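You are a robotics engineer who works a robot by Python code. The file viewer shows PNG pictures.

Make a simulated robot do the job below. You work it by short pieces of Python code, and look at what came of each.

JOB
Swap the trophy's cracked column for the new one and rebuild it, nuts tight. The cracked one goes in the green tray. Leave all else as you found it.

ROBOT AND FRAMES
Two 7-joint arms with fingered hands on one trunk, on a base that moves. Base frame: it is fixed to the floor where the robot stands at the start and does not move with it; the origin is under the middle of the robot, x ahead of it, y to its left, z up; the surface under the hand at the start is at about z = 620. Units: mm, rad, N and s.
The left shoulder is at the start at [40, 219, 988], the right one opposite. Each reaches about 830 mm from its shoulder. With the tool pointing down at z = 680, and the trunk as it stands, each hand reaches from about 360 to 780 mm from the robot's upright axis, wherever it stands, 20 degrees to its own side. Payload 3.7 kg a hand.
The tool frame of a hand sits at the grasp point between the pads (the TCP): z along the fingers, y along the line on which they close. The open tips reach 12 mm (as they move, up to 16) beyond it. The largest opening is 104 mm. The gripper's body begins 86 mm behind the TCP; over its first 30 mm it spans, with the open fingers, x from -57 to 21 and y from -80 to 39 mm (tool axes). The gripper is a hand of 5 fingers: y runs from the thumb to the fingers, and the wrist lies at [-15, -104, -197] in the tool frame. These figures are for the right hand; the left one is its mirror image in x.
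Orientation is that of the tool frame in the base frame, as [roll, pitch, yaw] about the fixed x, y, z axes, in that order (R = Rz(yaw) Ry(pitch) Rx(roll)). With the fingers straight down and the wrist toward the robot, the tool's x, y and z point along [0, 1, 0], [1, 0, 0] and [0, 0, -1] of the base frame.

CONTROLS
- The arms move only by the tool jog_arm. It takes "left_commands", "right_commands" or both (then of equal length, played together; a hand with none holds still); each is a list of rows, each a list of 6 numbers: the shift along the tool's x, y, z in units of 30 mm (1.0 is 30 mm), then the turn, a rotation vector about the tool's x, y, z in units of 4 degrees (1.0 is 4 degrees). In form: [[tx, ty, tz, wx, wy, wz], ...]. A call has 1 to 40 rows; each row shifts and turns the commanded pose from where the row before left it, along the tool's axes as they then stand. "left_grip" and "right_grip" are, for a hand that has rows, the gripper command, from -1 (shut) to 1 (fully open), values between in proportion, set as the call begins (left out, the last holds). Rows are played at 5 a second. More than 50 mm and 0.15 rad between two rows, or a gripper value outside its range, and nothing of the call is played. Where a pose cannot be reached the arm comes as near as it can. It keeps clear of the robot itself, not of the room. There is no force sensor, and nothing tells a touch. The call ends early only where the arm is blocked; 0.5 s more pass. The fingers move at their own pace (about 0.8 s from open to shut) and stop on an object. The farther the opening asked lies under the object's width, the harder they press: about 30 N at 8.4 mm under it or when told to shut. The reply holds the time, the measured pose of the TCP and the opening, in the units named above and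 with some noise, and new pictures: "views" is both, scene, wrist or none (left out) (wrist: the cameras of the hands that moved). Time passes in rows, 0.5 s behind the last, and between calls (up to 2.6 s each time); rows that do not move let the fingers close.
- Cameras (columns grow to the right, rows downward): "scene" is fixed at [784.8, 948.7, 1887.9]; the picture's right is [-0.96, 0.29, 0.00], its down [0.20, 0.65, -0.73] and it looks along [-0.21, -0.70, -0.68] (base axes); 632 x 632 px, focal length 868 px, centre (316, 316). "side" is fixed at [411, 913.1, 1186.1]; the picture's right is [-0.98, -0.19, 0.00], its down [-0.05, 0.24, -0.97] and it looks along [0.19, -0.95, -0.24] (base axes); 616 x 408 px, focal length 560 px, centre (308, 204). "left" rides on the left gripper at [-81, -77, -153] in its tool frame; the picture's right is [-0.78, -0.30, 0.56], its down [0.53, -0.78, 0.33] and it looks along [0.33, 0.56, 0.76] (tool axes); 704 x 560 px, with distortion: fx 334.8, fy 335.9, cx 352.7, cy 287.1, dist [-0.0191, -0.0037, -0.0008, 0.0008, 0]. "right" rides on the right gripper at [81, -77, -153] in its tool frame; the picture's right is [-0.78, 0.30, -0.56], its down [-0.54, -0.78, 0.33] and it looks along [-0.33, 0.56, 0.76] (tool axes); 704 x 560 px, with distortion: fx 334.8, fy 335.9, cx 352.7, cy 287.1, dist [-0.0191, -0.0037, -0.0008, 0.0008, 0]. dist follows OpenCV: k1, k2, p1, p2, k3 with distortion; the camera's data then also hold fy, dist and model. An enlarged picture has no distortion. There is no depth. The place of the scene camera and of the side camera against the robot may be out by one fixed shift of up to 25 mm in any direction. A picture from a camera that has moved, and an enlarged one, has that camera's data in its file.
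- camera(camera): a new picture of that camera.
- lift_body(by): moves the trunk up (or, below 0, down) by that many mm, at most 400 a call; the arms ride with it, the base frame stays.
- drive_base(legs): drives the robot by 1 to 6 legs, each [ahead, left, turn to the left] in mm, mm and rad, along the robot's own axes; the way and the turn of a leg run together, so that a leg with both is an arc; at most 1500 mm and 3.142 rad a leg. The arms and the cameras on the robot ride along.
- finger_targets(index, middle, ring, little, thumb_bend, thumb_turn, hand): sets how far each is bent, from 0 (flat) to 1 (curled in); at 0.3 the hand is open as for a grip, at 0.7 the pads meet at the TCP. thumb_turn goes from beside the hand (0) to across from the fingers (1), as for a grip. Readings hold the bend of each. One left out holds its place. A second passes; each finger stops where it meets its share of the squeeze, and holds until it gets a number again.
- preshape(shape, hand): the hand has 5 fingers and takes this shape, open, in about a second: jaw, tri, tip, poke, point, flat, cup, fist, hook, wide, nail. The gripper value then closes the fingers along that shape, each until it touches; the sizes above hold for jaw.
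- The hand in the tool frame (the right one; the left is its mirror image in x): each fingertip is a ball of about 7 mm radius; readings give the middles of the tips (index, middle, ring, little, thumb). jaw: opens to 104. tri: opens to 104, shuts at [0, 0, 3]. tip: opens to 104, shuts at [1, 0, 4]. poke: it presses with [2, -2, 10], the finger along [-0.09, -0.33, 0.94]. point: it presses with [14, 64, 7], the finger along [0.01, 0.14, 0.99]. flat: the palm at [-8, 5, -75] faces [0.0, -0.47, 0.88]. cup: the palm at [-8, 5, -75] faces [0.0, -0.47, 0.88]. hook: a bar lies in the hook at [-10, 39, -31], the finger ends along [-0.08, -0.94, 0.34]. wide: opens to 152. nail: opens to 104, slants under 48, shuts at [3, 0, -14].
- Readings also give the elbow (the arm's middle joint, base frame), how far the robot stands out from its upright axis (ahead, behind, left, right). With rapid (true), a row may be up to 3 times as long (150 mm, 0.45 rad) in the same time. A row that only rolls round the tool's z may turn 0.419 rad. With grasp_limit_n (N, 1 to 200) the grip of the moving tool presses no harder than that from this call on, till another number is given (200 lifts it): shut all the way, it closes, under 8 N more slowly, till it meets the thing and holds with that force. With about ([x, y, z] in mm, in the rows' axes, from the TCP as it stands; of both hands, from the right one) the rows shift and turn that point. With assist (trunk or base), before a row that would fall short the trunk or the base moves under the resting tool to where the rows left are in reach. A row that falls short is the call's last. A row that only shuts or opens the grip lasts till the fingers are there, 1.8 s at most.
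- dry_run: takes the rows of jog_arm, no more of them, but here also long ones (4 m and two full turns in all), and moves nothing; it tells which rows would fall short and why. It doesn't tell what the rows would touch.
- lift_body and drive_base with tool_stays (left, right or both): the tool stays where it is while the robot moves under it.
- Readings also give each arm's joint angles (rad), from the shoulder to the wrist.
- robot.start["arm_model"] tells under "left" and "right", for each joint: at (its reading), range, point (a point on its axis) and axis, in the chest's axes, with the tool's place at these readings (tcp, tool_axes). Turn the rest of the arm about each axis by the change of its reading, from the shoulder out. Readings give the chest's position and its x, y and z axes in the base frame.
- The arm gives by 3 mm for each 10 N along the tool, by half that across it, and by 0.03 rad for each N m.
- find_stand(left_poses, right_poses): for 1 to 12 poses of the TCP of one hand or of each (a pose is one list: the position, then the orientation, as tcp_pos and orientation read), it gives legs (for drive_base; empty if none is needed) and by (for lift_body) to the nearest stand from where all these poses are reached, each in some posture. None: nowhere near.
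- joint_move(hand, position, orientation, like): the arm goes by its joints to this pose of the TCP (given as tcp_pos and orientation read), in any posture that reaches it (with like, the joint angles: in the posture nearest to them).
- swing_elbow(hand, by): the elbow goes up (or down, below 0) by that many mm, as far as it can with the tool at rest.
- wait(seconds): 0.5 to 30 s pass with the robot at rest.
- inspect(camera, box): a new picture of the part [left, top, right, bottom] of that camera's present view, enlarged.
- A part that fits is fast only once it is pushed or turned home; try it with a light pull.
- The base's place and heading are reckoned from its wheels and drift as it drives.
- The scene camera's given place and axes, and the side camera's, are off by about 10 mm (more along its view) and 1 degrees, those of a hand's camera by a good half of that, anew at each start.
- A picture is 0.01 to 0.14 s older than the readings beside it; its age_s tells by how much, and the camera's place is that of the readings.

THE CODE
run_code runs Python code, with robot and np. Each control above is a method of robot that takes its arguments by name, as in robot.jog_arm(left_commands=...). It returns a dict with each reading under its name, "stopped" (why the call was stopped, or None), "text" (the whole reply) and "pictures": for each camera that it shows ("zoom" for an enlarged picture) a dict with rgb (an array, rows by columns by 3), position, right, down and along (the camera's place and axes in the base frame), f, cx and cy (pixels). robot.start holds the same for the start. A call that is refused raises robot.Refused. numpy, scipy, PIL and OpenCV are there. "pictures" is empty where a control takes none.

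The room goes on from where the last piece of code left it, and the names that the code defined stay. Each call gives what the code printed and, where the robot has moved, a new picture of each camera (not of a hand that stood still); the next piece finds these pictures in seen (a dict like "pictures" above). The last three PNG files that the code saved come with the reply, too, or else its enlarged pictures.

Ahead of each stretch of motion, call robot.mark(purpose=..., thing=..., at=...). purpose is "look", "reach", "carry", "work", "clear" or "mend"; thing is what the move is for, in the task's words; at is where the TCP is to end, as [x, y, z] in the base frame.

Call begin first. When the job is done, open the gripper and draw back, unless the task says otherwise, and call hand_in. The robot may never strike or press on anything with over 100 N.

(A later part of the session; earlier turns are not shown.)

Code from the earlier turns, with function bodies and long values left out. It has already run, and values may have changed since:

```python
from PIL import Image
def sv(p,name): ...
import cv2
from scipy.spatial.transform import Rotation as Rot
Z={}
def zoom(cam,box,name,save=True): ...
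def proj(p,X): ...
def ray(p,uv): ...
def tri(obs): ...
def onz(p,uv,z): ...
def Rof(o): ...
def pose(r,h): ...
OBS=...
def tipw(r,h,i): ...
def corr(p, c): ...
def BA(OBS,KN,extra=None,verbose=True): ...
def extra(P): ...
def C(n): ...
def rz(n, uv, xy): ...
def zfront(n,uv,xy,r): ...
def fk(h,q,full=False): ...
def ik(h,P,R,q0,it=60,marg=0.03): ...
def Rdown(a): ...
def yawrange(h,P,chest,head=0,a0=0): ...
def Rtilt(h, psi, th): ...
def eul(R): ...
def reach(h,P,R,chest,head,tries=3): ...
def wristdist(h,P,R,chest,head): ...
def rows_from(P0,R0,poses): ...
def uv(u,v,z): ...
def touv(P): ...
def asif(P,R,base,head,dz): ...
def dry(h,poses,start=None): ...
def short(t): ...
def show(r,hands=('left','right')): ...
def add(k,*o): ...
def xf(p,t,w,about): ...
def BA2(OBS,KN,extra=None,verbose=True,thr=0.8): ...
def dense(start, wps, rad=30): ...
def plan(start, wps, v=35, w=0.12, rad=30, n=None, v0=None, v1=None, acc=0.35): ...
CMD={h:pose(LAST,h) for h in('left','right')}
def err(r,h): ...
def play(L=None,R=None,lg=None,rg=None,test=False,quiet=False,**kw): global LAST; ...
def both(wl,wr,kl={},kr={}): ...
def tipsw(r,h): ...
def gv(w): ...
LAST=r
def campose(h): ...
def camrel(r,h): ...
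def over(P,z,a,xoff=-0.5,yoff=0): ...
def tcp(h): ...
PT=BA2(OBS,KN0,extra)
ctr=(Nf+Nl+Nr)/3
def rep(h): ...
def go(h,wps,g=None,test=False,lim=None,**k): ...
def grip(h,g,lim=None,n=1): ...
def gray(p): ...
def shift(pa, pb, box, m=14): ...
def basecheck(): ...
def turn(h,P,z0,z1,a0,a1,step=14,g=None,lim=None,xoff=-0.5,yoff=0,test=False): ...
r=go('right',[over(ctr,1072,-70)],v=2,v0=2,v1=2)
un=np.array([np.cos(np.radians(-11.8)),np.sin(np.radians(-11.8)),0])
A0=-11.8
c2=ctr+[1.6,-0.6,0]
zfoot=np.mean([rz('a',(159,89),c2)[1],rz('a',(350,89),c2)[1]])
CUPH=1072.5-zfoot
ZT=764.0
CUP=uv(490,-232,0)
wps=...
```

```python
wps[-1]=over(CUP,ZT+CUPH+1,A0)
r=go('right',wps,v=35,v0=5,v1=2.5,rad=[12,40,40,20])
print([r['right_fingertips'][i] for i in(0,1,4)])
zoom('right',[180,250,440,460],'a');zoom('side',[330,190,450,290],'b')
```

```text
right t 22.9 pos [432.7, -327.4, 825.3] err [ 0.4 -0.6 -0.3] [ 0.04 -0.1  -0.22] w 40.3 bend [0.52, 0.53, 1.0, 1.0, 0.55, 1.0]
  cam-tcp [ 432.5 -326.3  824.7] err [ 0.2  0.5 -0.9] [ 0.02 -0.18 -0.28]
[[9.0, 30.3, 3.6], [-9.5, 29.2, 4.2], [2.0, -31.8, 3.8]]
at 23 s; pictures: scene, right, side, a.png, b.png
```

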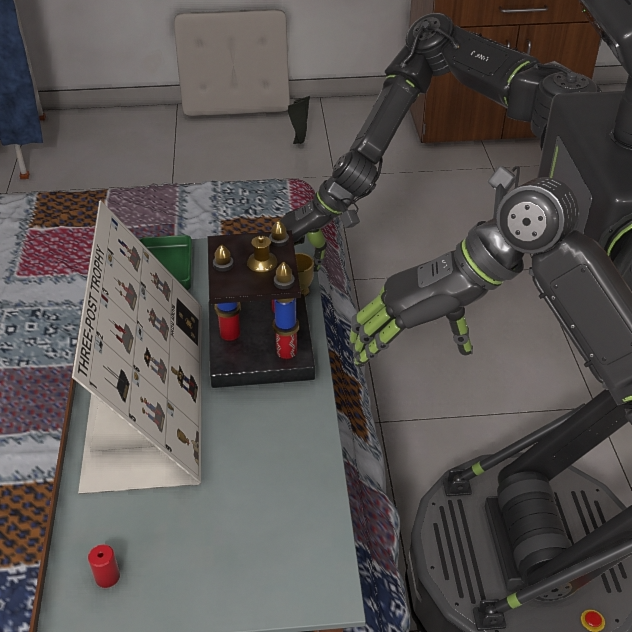

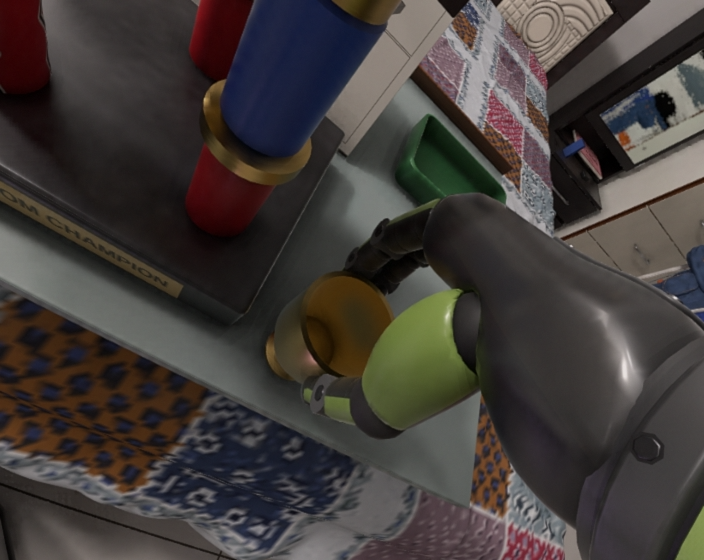

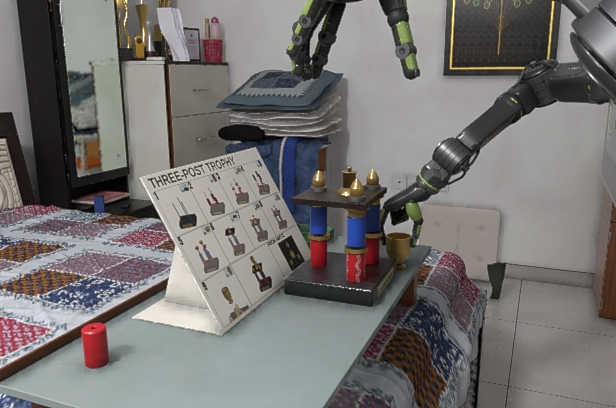

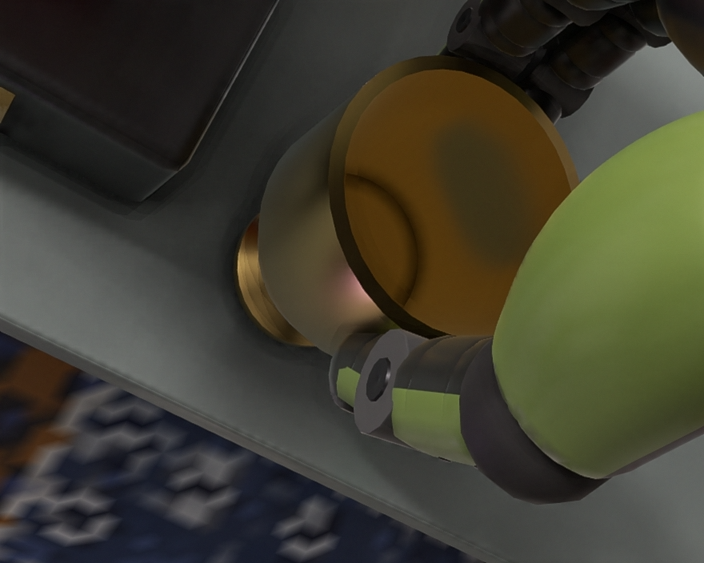

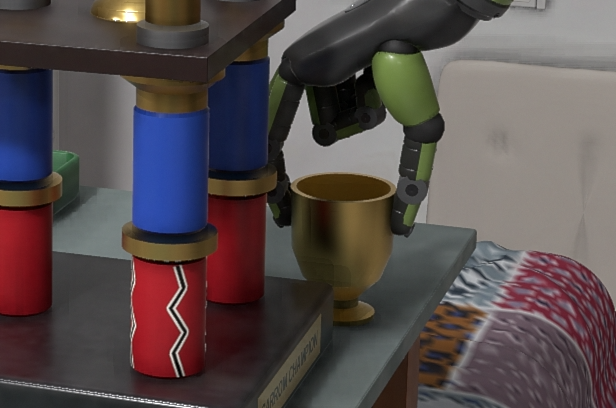

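```python
pa=zoom('side',[365,215,440,280],'a',save=False)
r=go('right',[over(CUP,ZT+CUPH-1.5,A0)],v=2.5,v0=2.5,v1=2.5)
pb=zoom('side',[365,215,440,280],'b')
print('cup',shift(pa,pb,(250,290,340,345)),'thumb',shift(pa,pb,(370,20,440,90)), 'mm/px',1290/pb['f'])
```

```text
right t 23.3 pos [433.2, -327.4, 825.3] err [ 0.9 -0.6  2.2] [-0.1  -0.19 -0.22] w 40.3 bend [0.52, 0.53, 1.0, 1.0, 0.55, 1.0]
  cam-tcp [ 433.  -325.2  825.4] err [0.7 1.6 2.3] [ 0.09 -0.15 -0.28]
cup (-1.1, 1.3, 0.98) thumb (-1.6, 1.7, 0.99) mm/px 0.36667519399675963
at 23 s; pictures: scene, side, b.png
```

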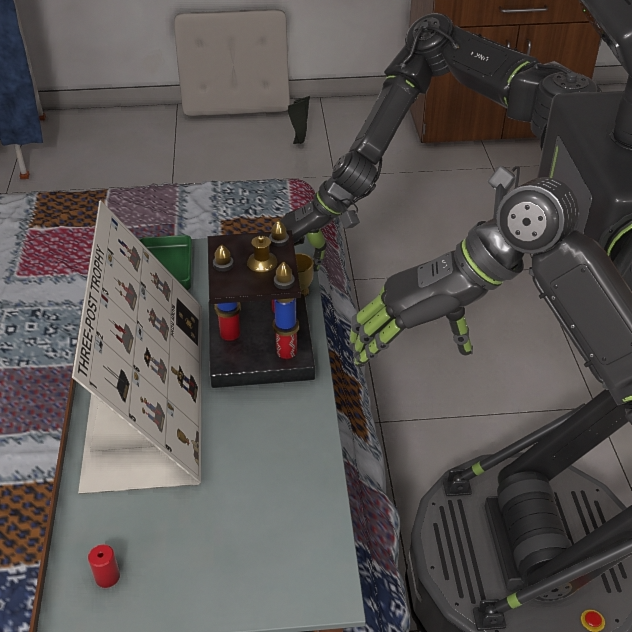

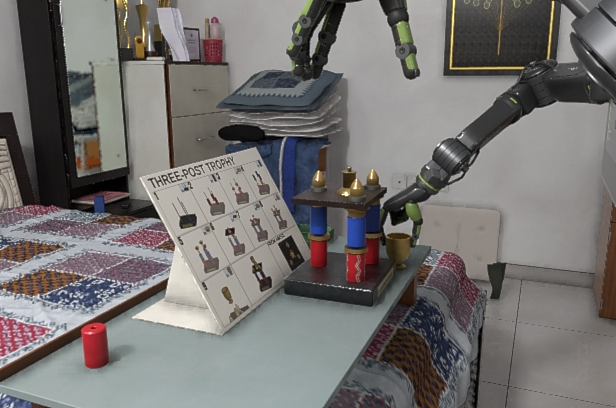

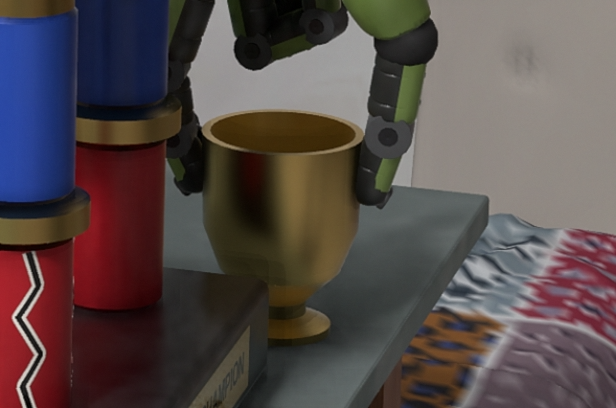

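```python
ZT=764.5
robot.mark(purpose='clear',thing='trophy cup',at=[float(CUP[0]),float(CUP[1]),880])
r=grip('right',gv(80))
pc=zoom('scene',[200,188,312,312],'c_ref3');ps=zoom('side',[285,125,400,215],'s_ref3')
def obs_of(k,n): return [o[1:] for o in OBS[k] if o[0]==n][0]
PT2={}
for k in ['N_f','N_l','N_r','P_fl','P_nl','P_nr']:
    ob0=[];ob1=[]
    for n,p in(('c_ref',pc),('s_ref',ps)):
        u,v=obs_of(k,n);box=(u-14,v-6,u+14,v+26) if k[0]=='N' else (u-12,v-12,u+12,v+12)
        s=shift(Z[n],p,box);ob0.append((C(n),(u,v)));ob1.append((C(n),(u+s[0],v+s[1])))
        print(k,n,s,end='; ')
    d=tri(ob1)[0]-tri(ob0)[0];d2=onz(*ob1[0],PT[k][2])-onz(*ob0[0],PT[k][2]);print(np.round(d,1),np.round(d2,1));PT2[k]=PT[k]+d2
Nf,Nl,Nr=PT2['N_f'],PT2['N_l'],PT2['N_r'];ctr=(Nf+Nl+Nr)/3;print(Nf,Nl,Nr,ctr)
```

```text
right t 24.8 pos [432.9, -326.1, 824.1] err [0.6 0.7 1. ] [ 0.04 -0.1  -0.22] w 78.3 bend [0.4, 0.39, 0.96, 0.97, 0.4, 0.99]
  cam-tcp [ 432.5 -326.5  823.8] err [0.2 0.3 0.7] [-0.01 -0.12 -0.29]
  tips [[9.3, 46.9, 3.6], [-8.5, 46.6, 4.1], [-0.3, -49.5, 3.1]]
N_f c_ref (-5.9, 0.3, 0.99); N_f s_ref (-3.8, -0.0, 0.98); [ 1.8 -0.6 -0.1] [ 1.9 -0.4 -0. ]
N_l c_ref (-3.2, -3.4, 0.98); N_l s_ref (-0.8, -0.8, 0.97); [ 0.5 -2.  -0. ] [ 0.5 -2.   0. ]
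N_r c_ref (-9.2, -2.9, 0.73); N_r s_ref (6.3, 14.0, 0.52); [ -1.3 -15.6  -9.5] [ 2.5 -2.5 -0. ]
P_fl c_ref (-1.1, 1.1, 0.97); P_fl s_ref (-1.0, 0.1, 0.95); [0.4 0.4 0. ] [0.4 0.4 0. ]
P_nl c_ref (14.0, -10.4, 0.57); P_nl s_ref (0.8, -1.2, 0.86); [-2.6  0.3  1.9] [-5.7 -3.5  0. ]
P_nr c_ref (14.0, 12.7, 0.64); P_nr s_ref (-6.3, -1.4, 0.98); [ 0.7 15.5  4.5] [-2.7  8.5  0. ]
[ 597.0820112  -209.77445344 1003.70847726] [ 510.85483731 -134.54981412 1003.66705212] [ 489.05164729 -246.80827474 1003.65262418] [ 532.3294986  -197.04418076 1003.67605119]
at 25 s; pictures: scene, right, side, c_ref3.png, s_ref3.png
```

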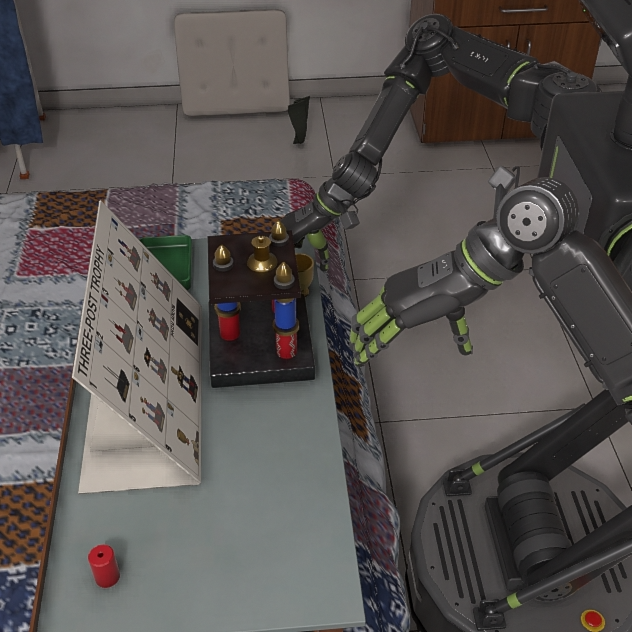

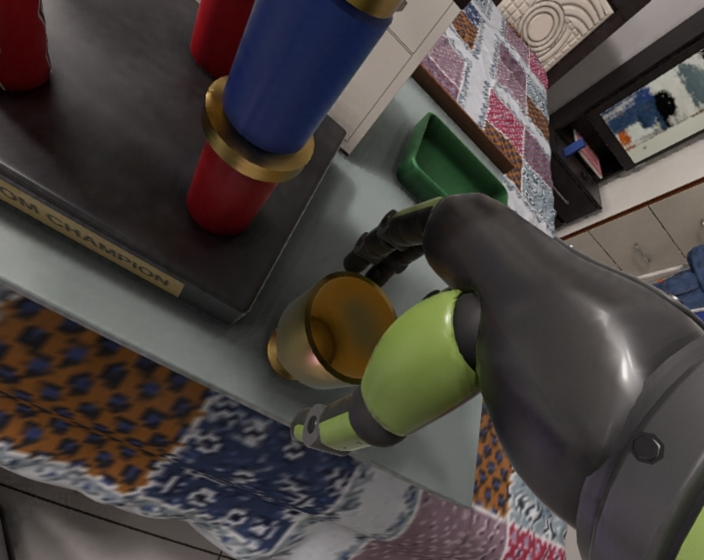

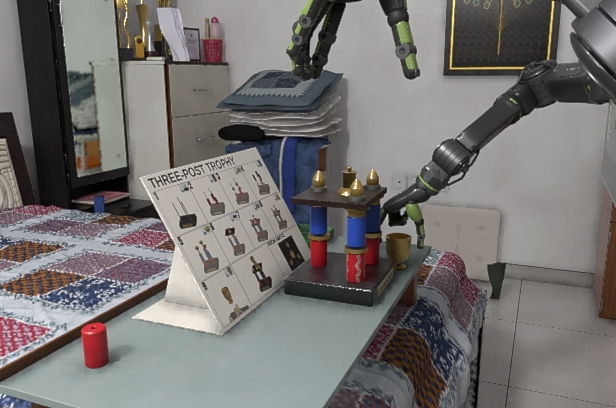

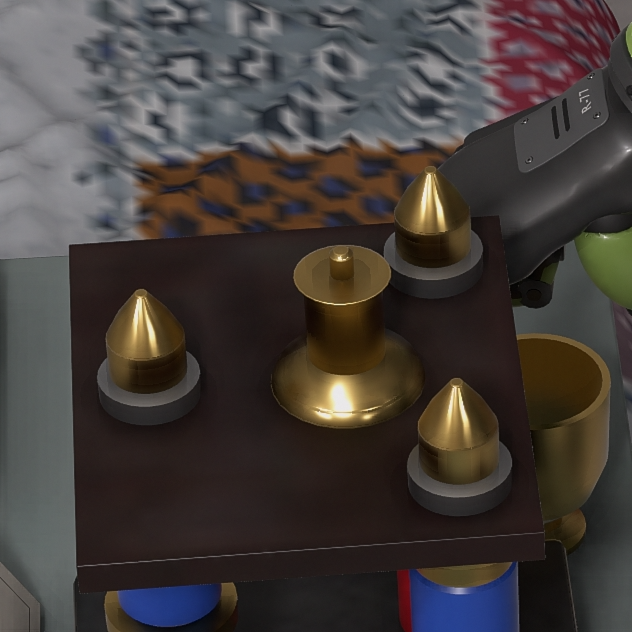

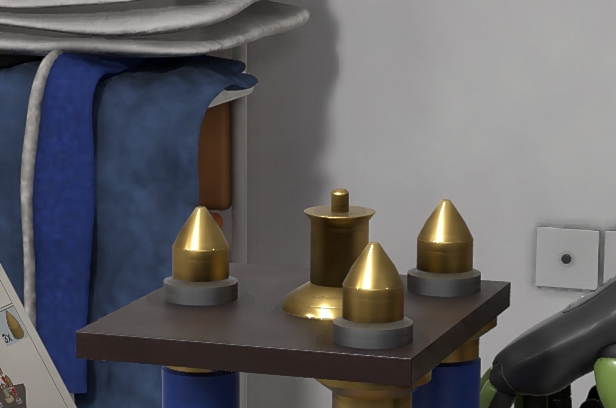

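```python
def rigid2(A,B):
    A=np.array(A)[:,:2];B=np.array(B)[:,:2];a=A-A.mean(0);b=B-B.mean(0)
    th=np.arctan2((a[:,0]*b[:,1]-a[:,1]*b[:,0]).sum(),(a*b).sum());Rm=Rot.from_euler('z',th).as_matrix()
    t=np.append(B.mean(0),0)-Rm@np.append(A.mean(0),0);return Rm,t,np.degrees(th)
ks=['N_f','N_l','N_r','P_fl'];Rm,tm,th=rigid2([PT[k] for k in ks],[PT2[k] for k in ks]);print(th)
TR={k:Rm@PT[k]+tm for k in['N_f','N_l','N_r','P_fl','P_nl','P_nr','P_fr']}
Nf,Nl,Nr=TR['N_f'],TR['N_l'],TR['N_r'];ctr=(Nf+Nl+Nr)/3;print({k:np.round(v,1) for k,v in TR.items()})
def over(P,z,a,xoff=0,yoff=0):
    R=Rdown(a);return (np.array([P[0],P[1],z])-R@np.array([xoff,yoff,0]),R)
for nm,N in(('r',Nr),('l',Nl),('f',Nf)):
    ps=[over(CUP,950,A0),over(N,1030,-20)]+[over(N,983,a) for a in range(-30,-211,-15)]
    t=robot.dry_run(right_commands=rows_from(*CMD['right'],ps))['text'].split('\n')[0];print(nm,t[:200])
    for a0 in(-120,-150):
        ps=[over(CUP,950,A0),over(N,1030,-60)]+[over(N,983,a0)]+[over(N,983,a) for a in range(-30,61,10)]
        t=robot.dry_run(right_commands=rows_from(*CMD['right'],ps))['text'].split('\n')[0];print('  ',a0,t[:200])
```

```text
1.0735389359810266
{'N_f': array([ 597.1, -209.8, 1003.7]), 'N_l': array([ 510.8, -134.6, 1003.7]), 'N_r': array([ 489.1, -246.7, 1003.7]), 'P_fl': array([ 638.1, -131.5,  961.5]), 'P_nl': array([ 491.5, -103.1,  961.5]), 'P_nr': array([ 459.7, -269.5,  961.4]), 'P_fr': array([ 606.2, -297.7,  961.4])}
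r every row is in reach
   -120 right hand would fall short: row 11, 12, 13 (row 11: joint 7 at its end (1 is at the shoulder); short by 2.0 mm and 0.192 rad; another posture of the arm reaches the last pose; with assist the robot l
   -150 right hand would fall short: row 11, 12, 13 (row 11: joint 7 at its end (1 is at the shoulder); short by 2.0 mm and 0.192 rad; another posture of the arm reaches the last pose; with assist the robot l
l every row is in reach
   -120 right hand would fall short: row 12, 13 (row 12: joint 7 at its end (1 is at the shoulder); short by 2.0 mm and 0.157 rad; another posture of the arm reaches the last pose; with assist the robot looks
   -150 right hand would fall short: row 12, 13 (row 12: joint 7 at its end (1 is at the shoulder); short by 0.0 mm and 0.157 rad; another posture of the arm reaches the last pose; with assist the robot looks
f right hand would fall short: row 9, 10, 11, 12, 13, 14, 15 (row 9: joint 4 at its end (1 is at the shoulder); short by 1.0 mm and 0.07 rad; no clear posture reaches the last pose from here; it does wi
   -120 right hand would fall short: row 3, 10, 11, 12, 13 (row 3: the arm is stretched; short by 3.0 mm and 0.07 rad; another posture of the arm reaches the last pose; with assist the robot looks for a place
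   -150 right hand would fall short: row 3, 4, 10, 11, 12, 13 (row 3: the arm is stretched; short by 18.0 mm and 0.593 rad; another posture of the arm reaches the last pose; with assist the robot looks for a
at 25 s; pictures: scene, side
```

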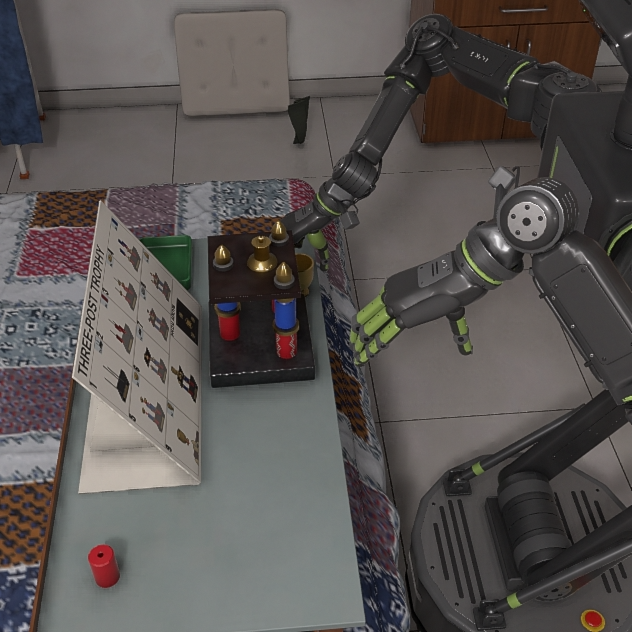

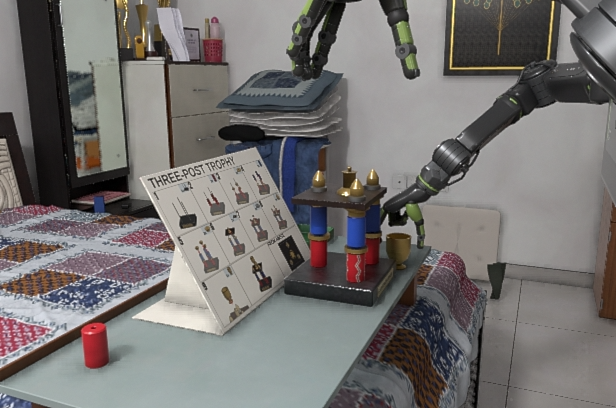

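```python
go('right',[over(uv(490,-236,0),875,A0)],v=30,v0=15,v1=25)
ZN=982.5
robot.mark(purpose='reach',thing='near right nut',at=[float(Nr[0]),float(Nr[1]),ZN])
wps=[over(uv(490,-250,0),980,-20),over(uv(500,-215,0),1045,-70),over(Nr,1045,-135),over(Nr,ZN+15,-160),over(Nr,ZN,-160)]
r=go('right',wps,g=gv(46),test=True,v=35,w=0.145,v0=25,v1=5,rad=[40,30,20,5])
zoom('side',[345,150,405,205],'a');zoom('right',[240,240,420,420],'b')
```

```text
right t 25.9 pos [429.3, -330.0, 875.8] err [-2.1  1.2  0.8] [ 0.01 -0.21 -0.28] w 77.6 bend [0.4, 0.39, 0.95, 0.96, 0.41, 0.99]
  cam-tcp [ 430.9 -330.7  875.6] err [-0.5  0.5  0.6] [ 0.03 -0.24 -0.37]
dry [22] every row is in reach
right t 31.4 pos [488.8, -246.6, 983.9] err [-0.3  0.1  1.4] [ 0.28  0.07 -0.24] w 45.5 bend [0.53, 0.52, 0.95, 0.96, 0.51, 1.0]
  cam-tcp [ 488.  -246.7  982.9] err [-1.1  0.   0.4] [ 0.09  0.06 -0.19]
at 31 s; pictures: scene, right, side, a.png, b.png
```

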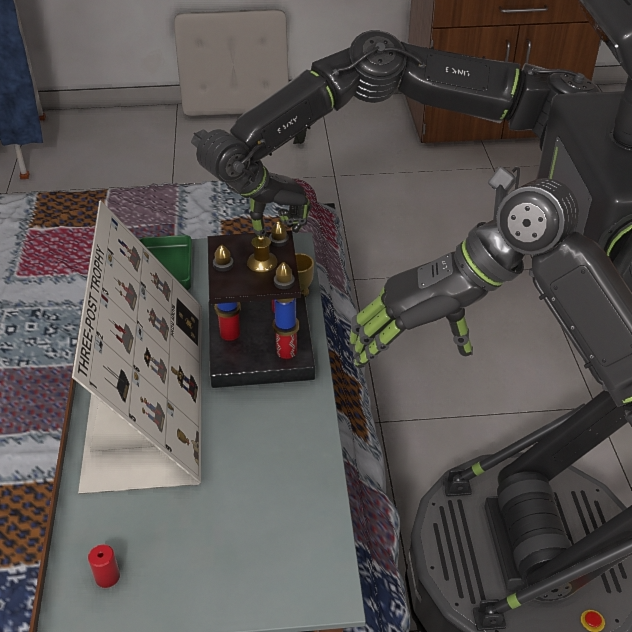

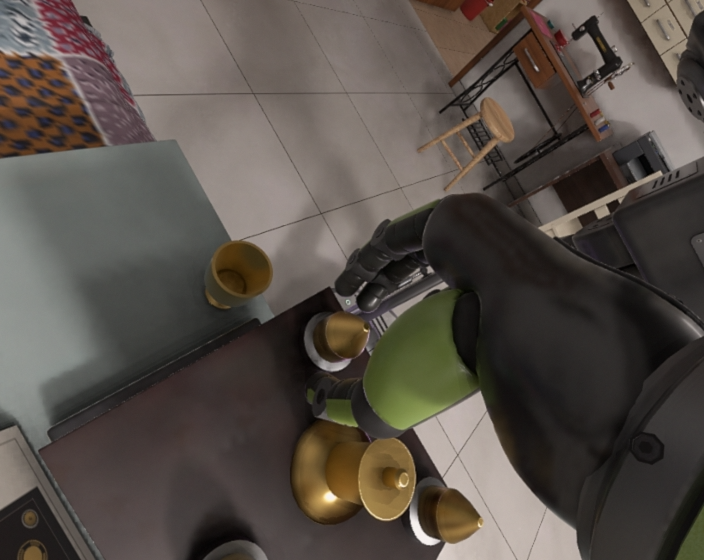

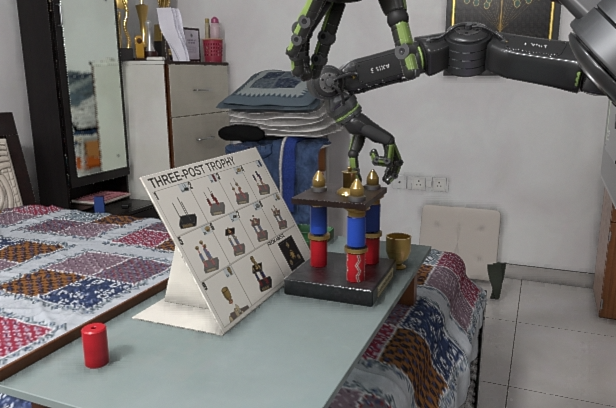

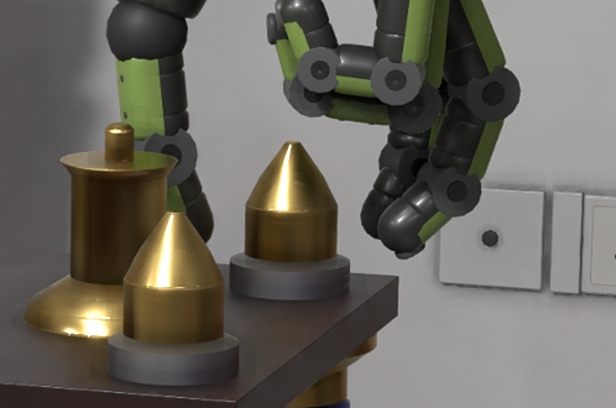

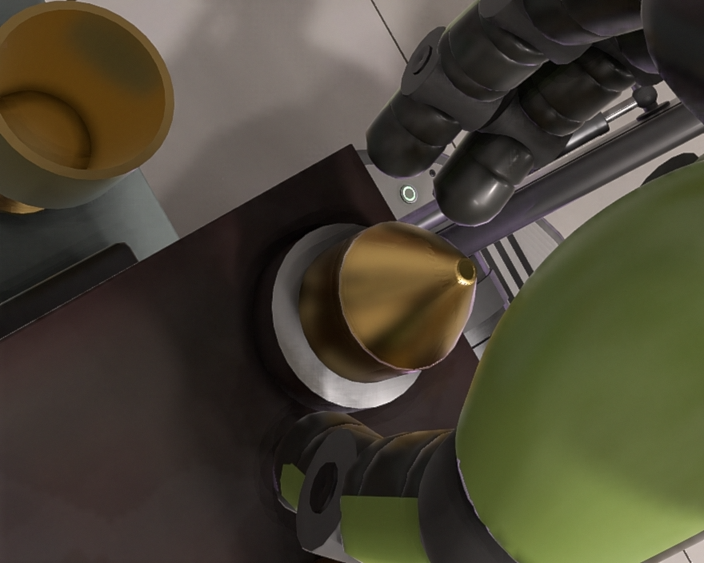

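```python
Z['r6']=Z['b'];Z['r6']['grp']='r_3'
print(proj(C('r6'),Nr),proj(C('r6'),TR['P_nr']),'seen (465,270) (353,144)')
ZN=981.5
zoom('side',[275,185,410,315],'s_ref2',save=False);zoom('scene',[200,280,330,400],'c_ref2',save=False)
r=play(R=[over(Nr,ZN,-160)]*3,rg=-1,grasp_limit_n=30);rep('right');print([r['right_fingertips'][i] for i in(0,1,4)])
zoom('side',[345,150,405,205],'n0');zoom('right',[280,280,400,400],'h0',save=False)
robot.mark(purpose='work',thing='near right nut',at=[float(Nr[0]),float(Nr[1]),ZN])
def turn(h,P,z0,z1,a0,a1,step=14,g=None,lim=None,test=False):
    n=int(np.ceil(abs(a1-a0)/step))+1
    wgt=np.ones(n);wgt[0]=wgt[-1]=0.5;t=np.cumsum(wgt)/wgt.sum()
    ps=[over(P,z0+(z1-z0)*k,a0+(a1-a0)*k) for k in t];kw={}
    if lim is not None:kw['grasp_limit_n']=lim
    if test:return play(R=ps,test=True)
    r=play(R=ps,rg=g,**kw);rep(h);print('  tips',[r[h+'_fingertips'][i] for i in(0,1,4)]);return r
r=turn('right',Nr,ZN,ZN,-160,-120,step=8)
basecheck();zoom('side',[345,150,405,205],'n1');zoom('right',[280,280,400,400],'h1')
```

```text
[459.27691882 265.3883396 ] [344.39758379 138.8321011 ] seen (465,270) (353,144)
right t 32.5 pos [488.9, -247.2, 982.2] err [-0.2 -0.5  0.7] [ 0.28  0.07 -0.24] w 26.0 bend [0.62, 0.62, 0.95, 0.96, 0.58, 1.0]
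  cam-tcp [ 488.4 -247.3  982.6] err [-0.7 -0.5  1.1] [ 0.13  0.13 -0.26]
[[9.4, 17.2, 4.0], [-8.3, 16.6, 3.6], [0.8, -21.6, 2.3]]
right t 34.1 pos [489.0, -246.7, 981.7] err [-0.1  0.   0.2] [-0.22  0.26 -0.31] w 16.4 bend [0.64, 0.65, 1.0, 1.0, 0.61, 1.0]
  cam-tcp [ 490.2 -246.3  981.7] err [1.1 0.4 0.2] [-0.34  0.26 -0.4 ]
  tips [[9.2, 14.5, 4.0], [-10.2, 13.8, 2.9], [1.9, -17.1, 2.0]]
  base shift px: side (-0.0, -0.0, 1.0) (0.0, 0.0, 1.0) scene (0.0, 0.1, 1.0) (-0.0, -0.0, 1.0)
at 34 s; pictures: scene, right, side, n0.png, n1.png, h1.png
```

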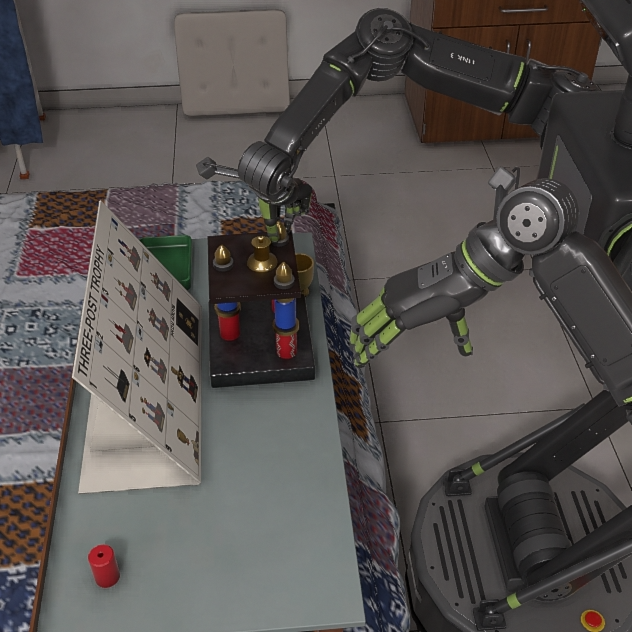

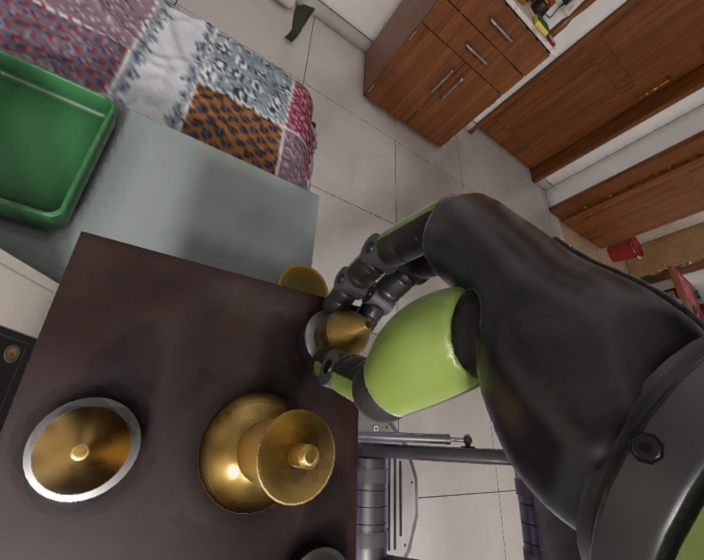

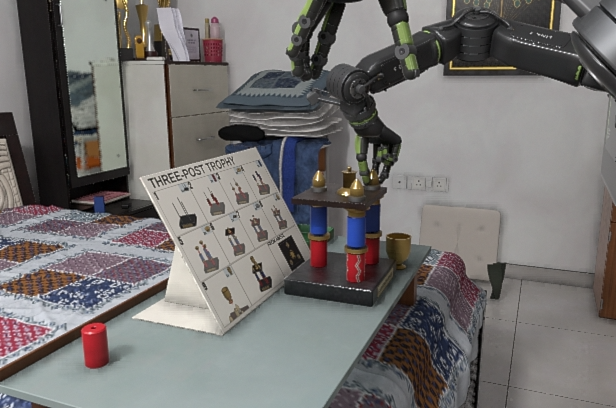

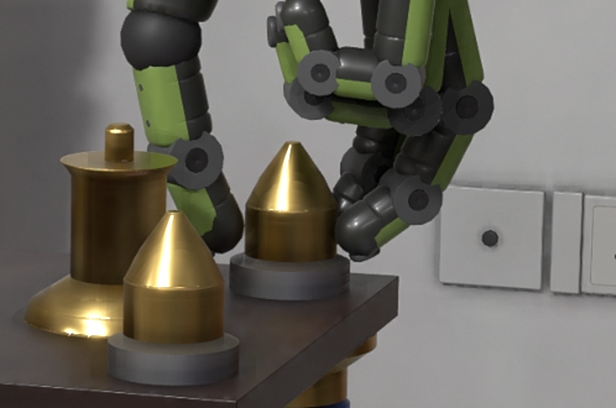

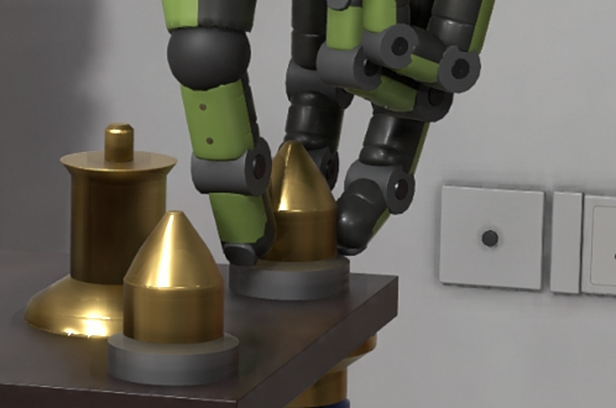

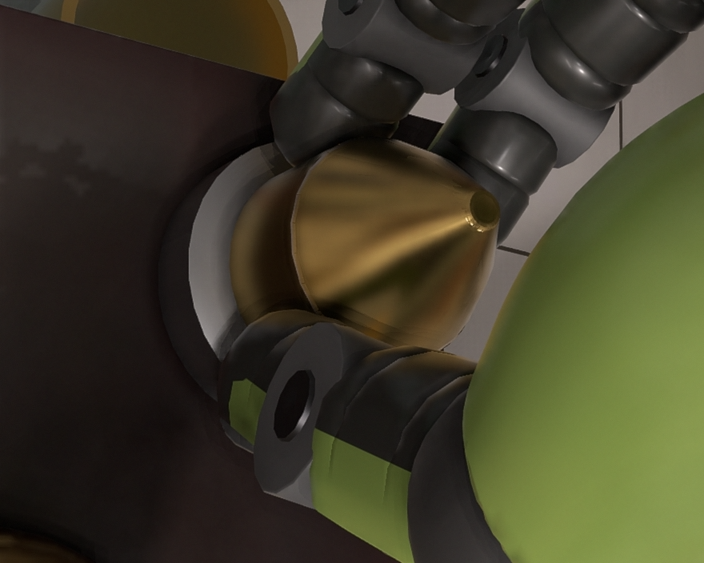

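```python
r=turn('right',Nr,ZN,ZN,-120,18,step=16)
basecheck();zoom('side',[345,150,405,205],'n2');zoom('right',[280,280,400,400],'h2')
```

```text
right t 36.4 pos [487.8, -246.6, 982.3] err [-1.3  0.1  0.8] [-0.06  0.01 -0.11] w 15.2 bend [0.66, 0.64, 1.0, 1.0, 0.62, 1.0]
  cam-tcp [ 489.6 -246.   983. ] err [0.5 0.7 1.5] [ 0.02  0.03 -0.1 ]
  tips [[10.5, 11.9, 4.1], [-8.0, 14.6, 4.1], [-0.7, -16.9, 2.7]]
  base shift px: side (-0.0, 0.0, 1.0) (0.0, 0.0, 1.0) scene (-0.0, 0.1, 1.0) (0.0, 0.0, 1.0)
at 36 s; pictures: scene, right, side, n2.png, h2.png
```

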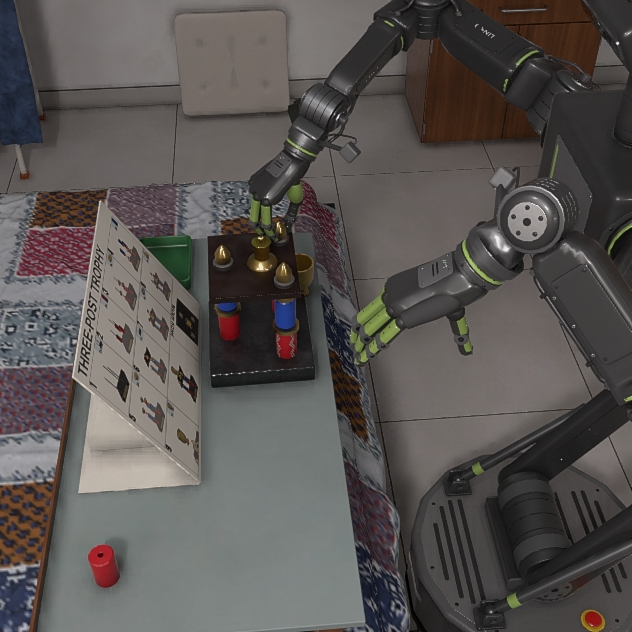

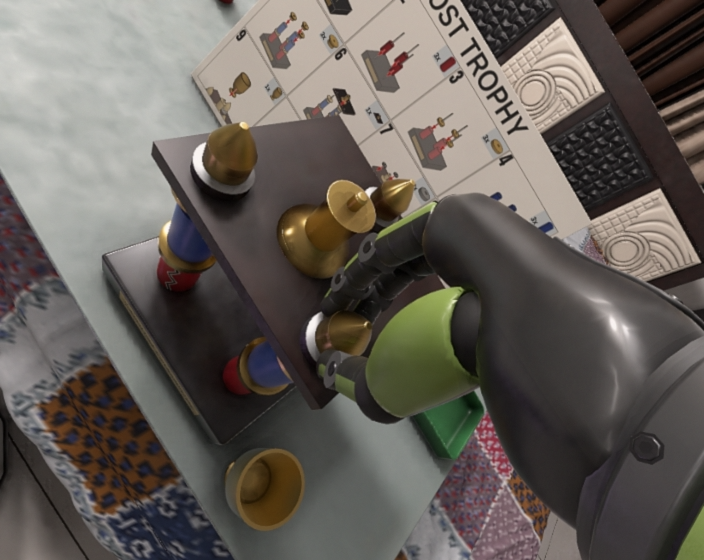

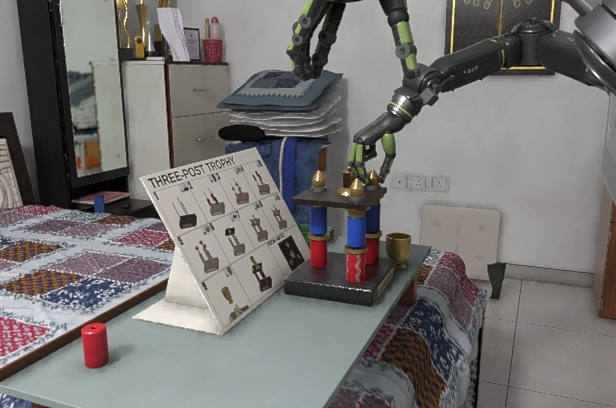

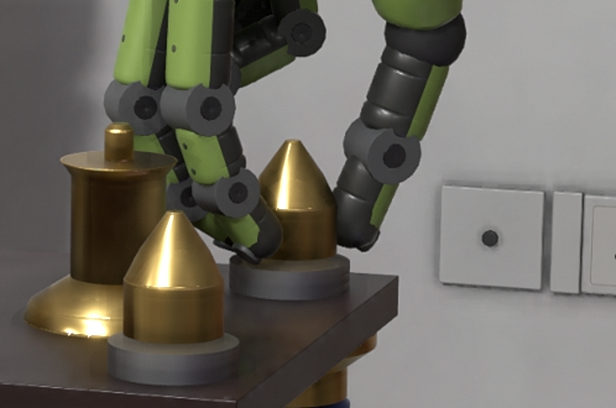

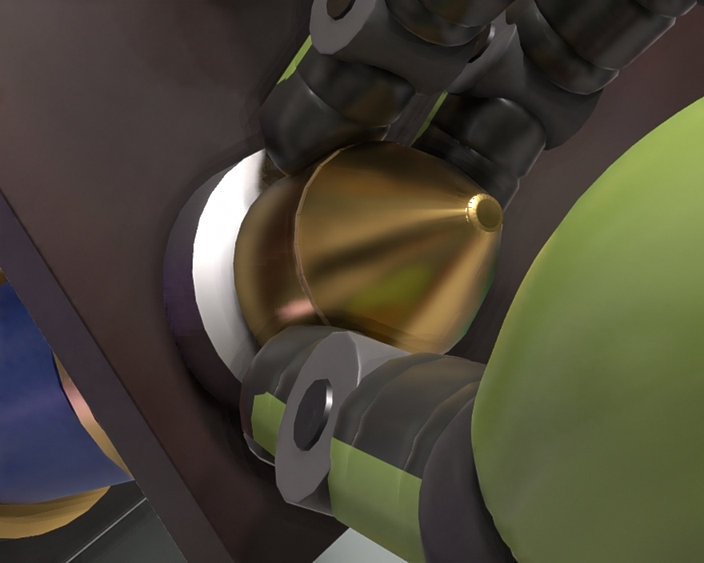

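```python
print(shift(Z['n0'],Z['n2'],(268,132,318,180)),shift(Z['n0'],Z['n2'],(290,270,350,300)),'mm/px',(Nr-C('n2')['position'])@C('n2')['along']/Z['n2']['f'])
im=np.concatenate([cv2.resize(Z[k]['rgb'][130:305,225:360],None,fx=3,fy=3,interpolation=cv2.INTER_CUBIC) for k in('n0','n2')],1);Image.fromarray(im).save('a.png')
```

```text
(0.8, -1.8, 0.93) (-0.7, -0.1, 0.98) mm/px 0.2810128680917822
at 36 s; pictures: a.png
```

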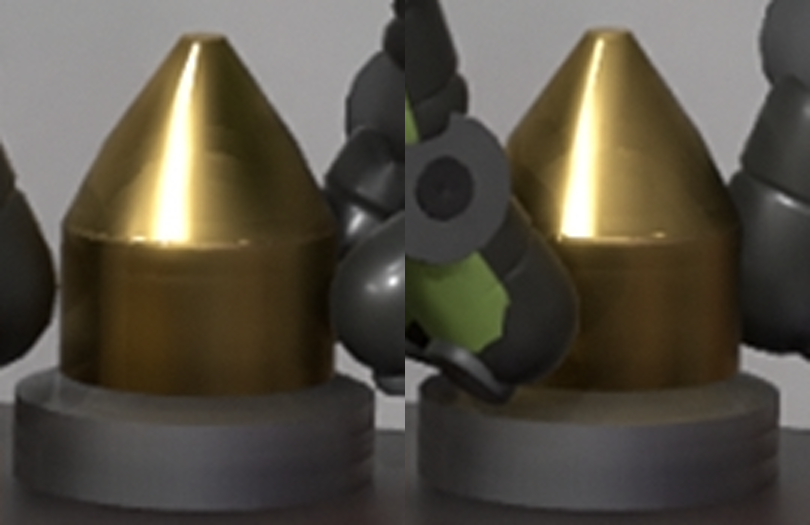

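```python
ps=[over(Nr,ZN,a) for a in range(0,-331,-15)]
print(robot.dry_run(right_commands=rows_from(*CMD['right'],ps))['text'][:420])
print(LAST['right_joint angles'])
def sim(h,poses,q0=None):
    r=LAST;ch=np.array(r['chest position']);A=np.array(r['chest axes']).T
    q=np.array(q0 if q0 is not None else r[h+'_joint angles']);out=[]
    for P,R in poses:
        q,ok=ik(h,A.T@(P-ch),A.T@R,q);p,_,pts,_=fk(h,q,True);out.append((ok,q.copy(),pts@A.T+ch))
    return out
for a,(ok,q,pts) in zip(range(0,-331,-15),sim('right',ps)):
    if a%45==0:print(a,ok,np.round(q,2),np.round(pts[3]),np.round(pts[5]))
```

```text
every row is in reach
right fingertips at the last pose, as now bent (base frame): [[494.0, -231.0, 980.0], [506.0, -246.0, 979.0], [498.0, -270.0, 1049.0], [503.0, -281.0, 1054.0], [475.0, -255.0, 981.0]]
[1.993, 0.925, -2.145, 1.874, -1.7, 0.684, -2.642]
0 True [ 1.94  0.9  -2.08  1.94 -1.99  0.88 -2.12] [ 164. -440. 1255.] [ 385. -262. 1179.]
-45 True [ 1.83  0.7  -1.93  1.91 -2.08  1.47 -1.3 ] [ 222. -403. 1247.] [ 405. -184. 1179.]
-90 True [ 1.8   0.46 -1.92  1.59 -1.78  1.82 -0.71] [ 274. -346. 1246.] [ 474. -142. 1179.]
-135 True [ 1.77  0.29 -1.97  1.16 -1.39  1.97 -0.22] [ 301. -302. 1240.] [ 552. -162. 1179.]
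-180 True [ 1.76  0.23 -2.14  0.8  -0.9   1.97  0.26] [ 310. -284. 1235.] [ 594. -232. 1179.]
-225 True [ 1.71  0.42 -1.98  0.85 -0.71  1.78  0.95] [ 285. -337. 1222.] [ 574. -310. 1179.]
-270 True [ 1.76  0.72 -1.93  1.24 -0.7   1.27  1.67] [ 220. -408. 1227.] [ 504. -351. 1179.]
-315 True [ 1.91  0.91 -2.08  1.67 -1.09  0.72  2.66] [ 163. -442. 1248.] [ 426. -331. 1179.]
at 36 s; pictures: scene, side
```

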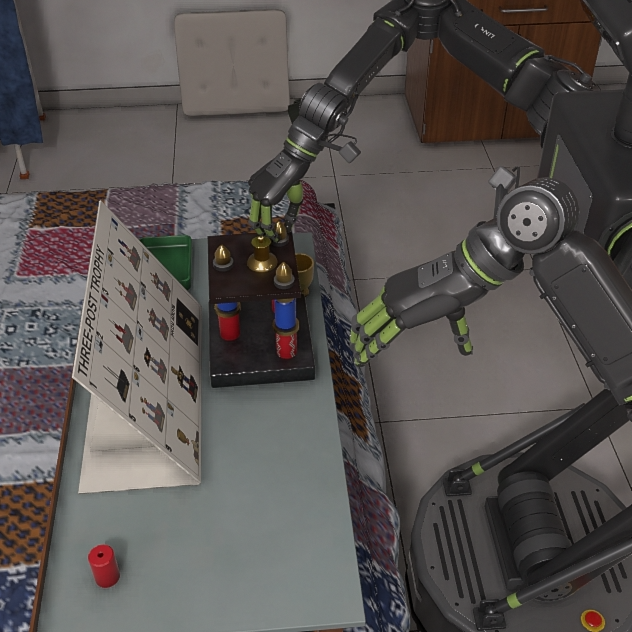

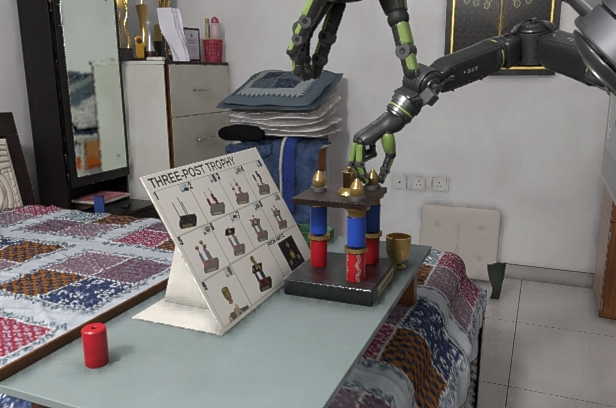

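```python
def rolls(P,z,a0,a1,step=21):
    n=int(np.ceil(abs(a1-a0)/step))+1
    wgt=np.ones(n);wgt[0]=wgt[-1]=0.5;t=np.cumsum(wgt)/wgt.sum()
    return [over(P,z,a0+(a1-a0)*k) for k in t]
def tips(r,h='right'): return [r[h+'_fingertips'][i] for i in(0,1,4)]
def stroke(P,z,a_from,a_to,bias,lim=20,wopen=38,step=21):
    # open, roll back to a_from, shut, roll to a_to
    r=play(R=[CMD['right'],over(P,z,a_to)]+rolls(P,z,a_to,a_from),rg=gv(wopen))
    if r['stopped']:return r
    r=play(R=[CMD['right'],over(P,z+bias,a_from)]+rolls(P,z+bias,a_from,a_to,step),rg=-1,grasp_limit_n=lim);rep('right');print(tips(r));return r
r=play(R=[CMD['right']]+rolls(Nr,ZN,18,-312),rg=gv(38));rep('right');print(r['right_joint angles'])
zoom('side',[345,150,405,205],'n3');print(shift(Z['n0'],Z['n3'],(268,132,318,180)));basecheck()
```

```text
right t 41.5 pos [489.3, -246.3, 984.4] err [0.2 0.4 2.9] [ 0.7  -0.48 -0.55] w 39.0 bend [0.55, 0.56, 0.95, 0.96, 0.54, 1.0]
  cam-tcp [ 489.2 -248.8  983.2] err [ 0.1 -2.1  1.7] [ 0.69 -0.42 -0.71]
[2.009, 0.878, -2.218, 1.66, -0.922, 0.672, 2.517]
(8.0, 10.8, 0.52)
  base shift px: side (-0.0, -0.0, 1.0) (-0.0, 0.0, 1.0) scene (-0.0, 0.1, 1.0) (-0.0, 0.0, 1.0)
at 41 s; pictures: scene, right, side, n3.png
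```

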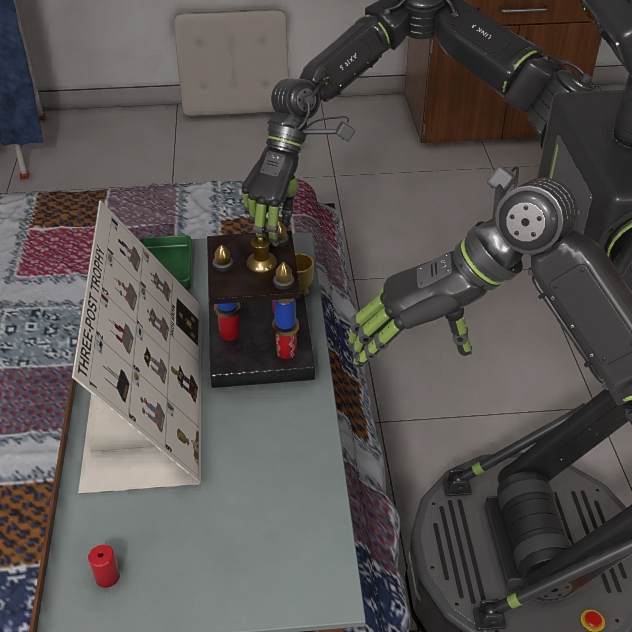

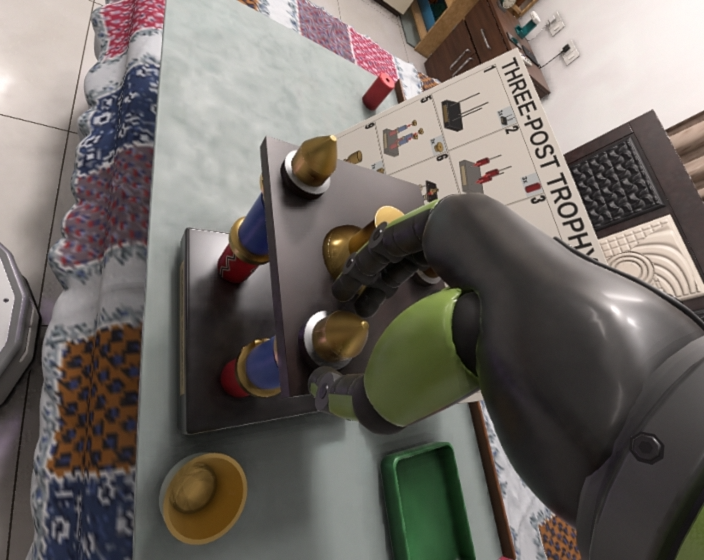

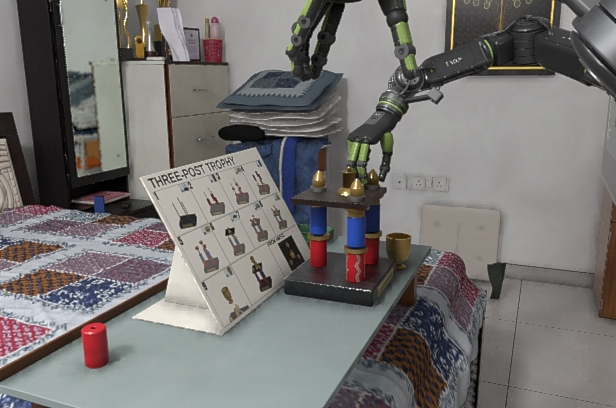

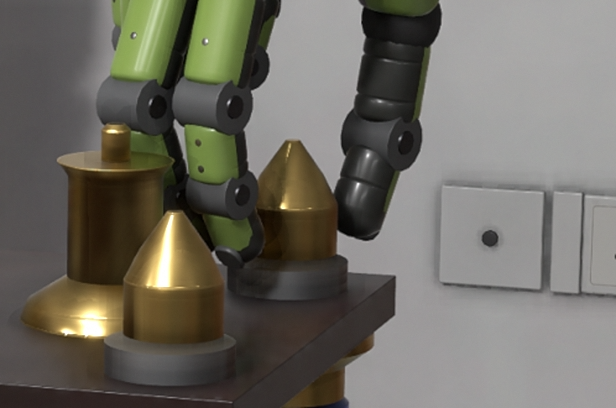

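```python
r=grip('right',-1,lim=20)
r=play(R=[over(Nr,ZN+1.5,-312)]+rolls(Nr,ZN+1.5,-312,14,18));rep('right');print(tips(r))
zoom('side',[345,150,405,205],'n4');print(shift(Z['n0'],Z['n4'],(275,132,310,175)),'riser',shift(Z['n0'],Z['n4'],(20,270,110,345)));basecheck()
```

```text
right t 43.2 pos [489.5, -246.7, 982.7] err [0.4 0.  1.2] [ 0.4  -0.21 -0.26] w 17.9 bend [0.64, 0.65, 0.98, 1.0, 0.61, 1.0]
  cam-tcp [ 487.9 -246.5  982.4] err [-1.2  0.3  0.9] [ 0.4  -0.08 -0.3 ]
  tips [[8.9, 14.4, 3.5], [-8.9, 14.4, 3.4], [0.1, -18.9, 3.7]]
right t 47.8 pos [488.9, -247.6, 984.4] err [-0.2 -0.9  1.4] [-0.4  -0.06  0.05] w 16.0 bend [0.66, 0.64, 1.0, 1.0, 0.62, 1.0]
  cam-tcp [ 489.2 -246.3  983.8] err [0.1 0.4 0.8] [-0.22  0.02 -0.09]
[[9.3, 12.8, 3.1], [-8.9, 14.4, 3.4], [-1.4, -18.1, 2.8]]
(0.9, -5.6, 0.94) riser (-3.0, -0.0, 1.0)
  base shift px: side (-0.0, 0.0, 1.0) (0.0, 0.0, 1.0) scene (0.0, 0.1, 1.0) (-0.0, -0.0, 1.0)
at 48 s; pictures: scene, right, side, n4.png
```

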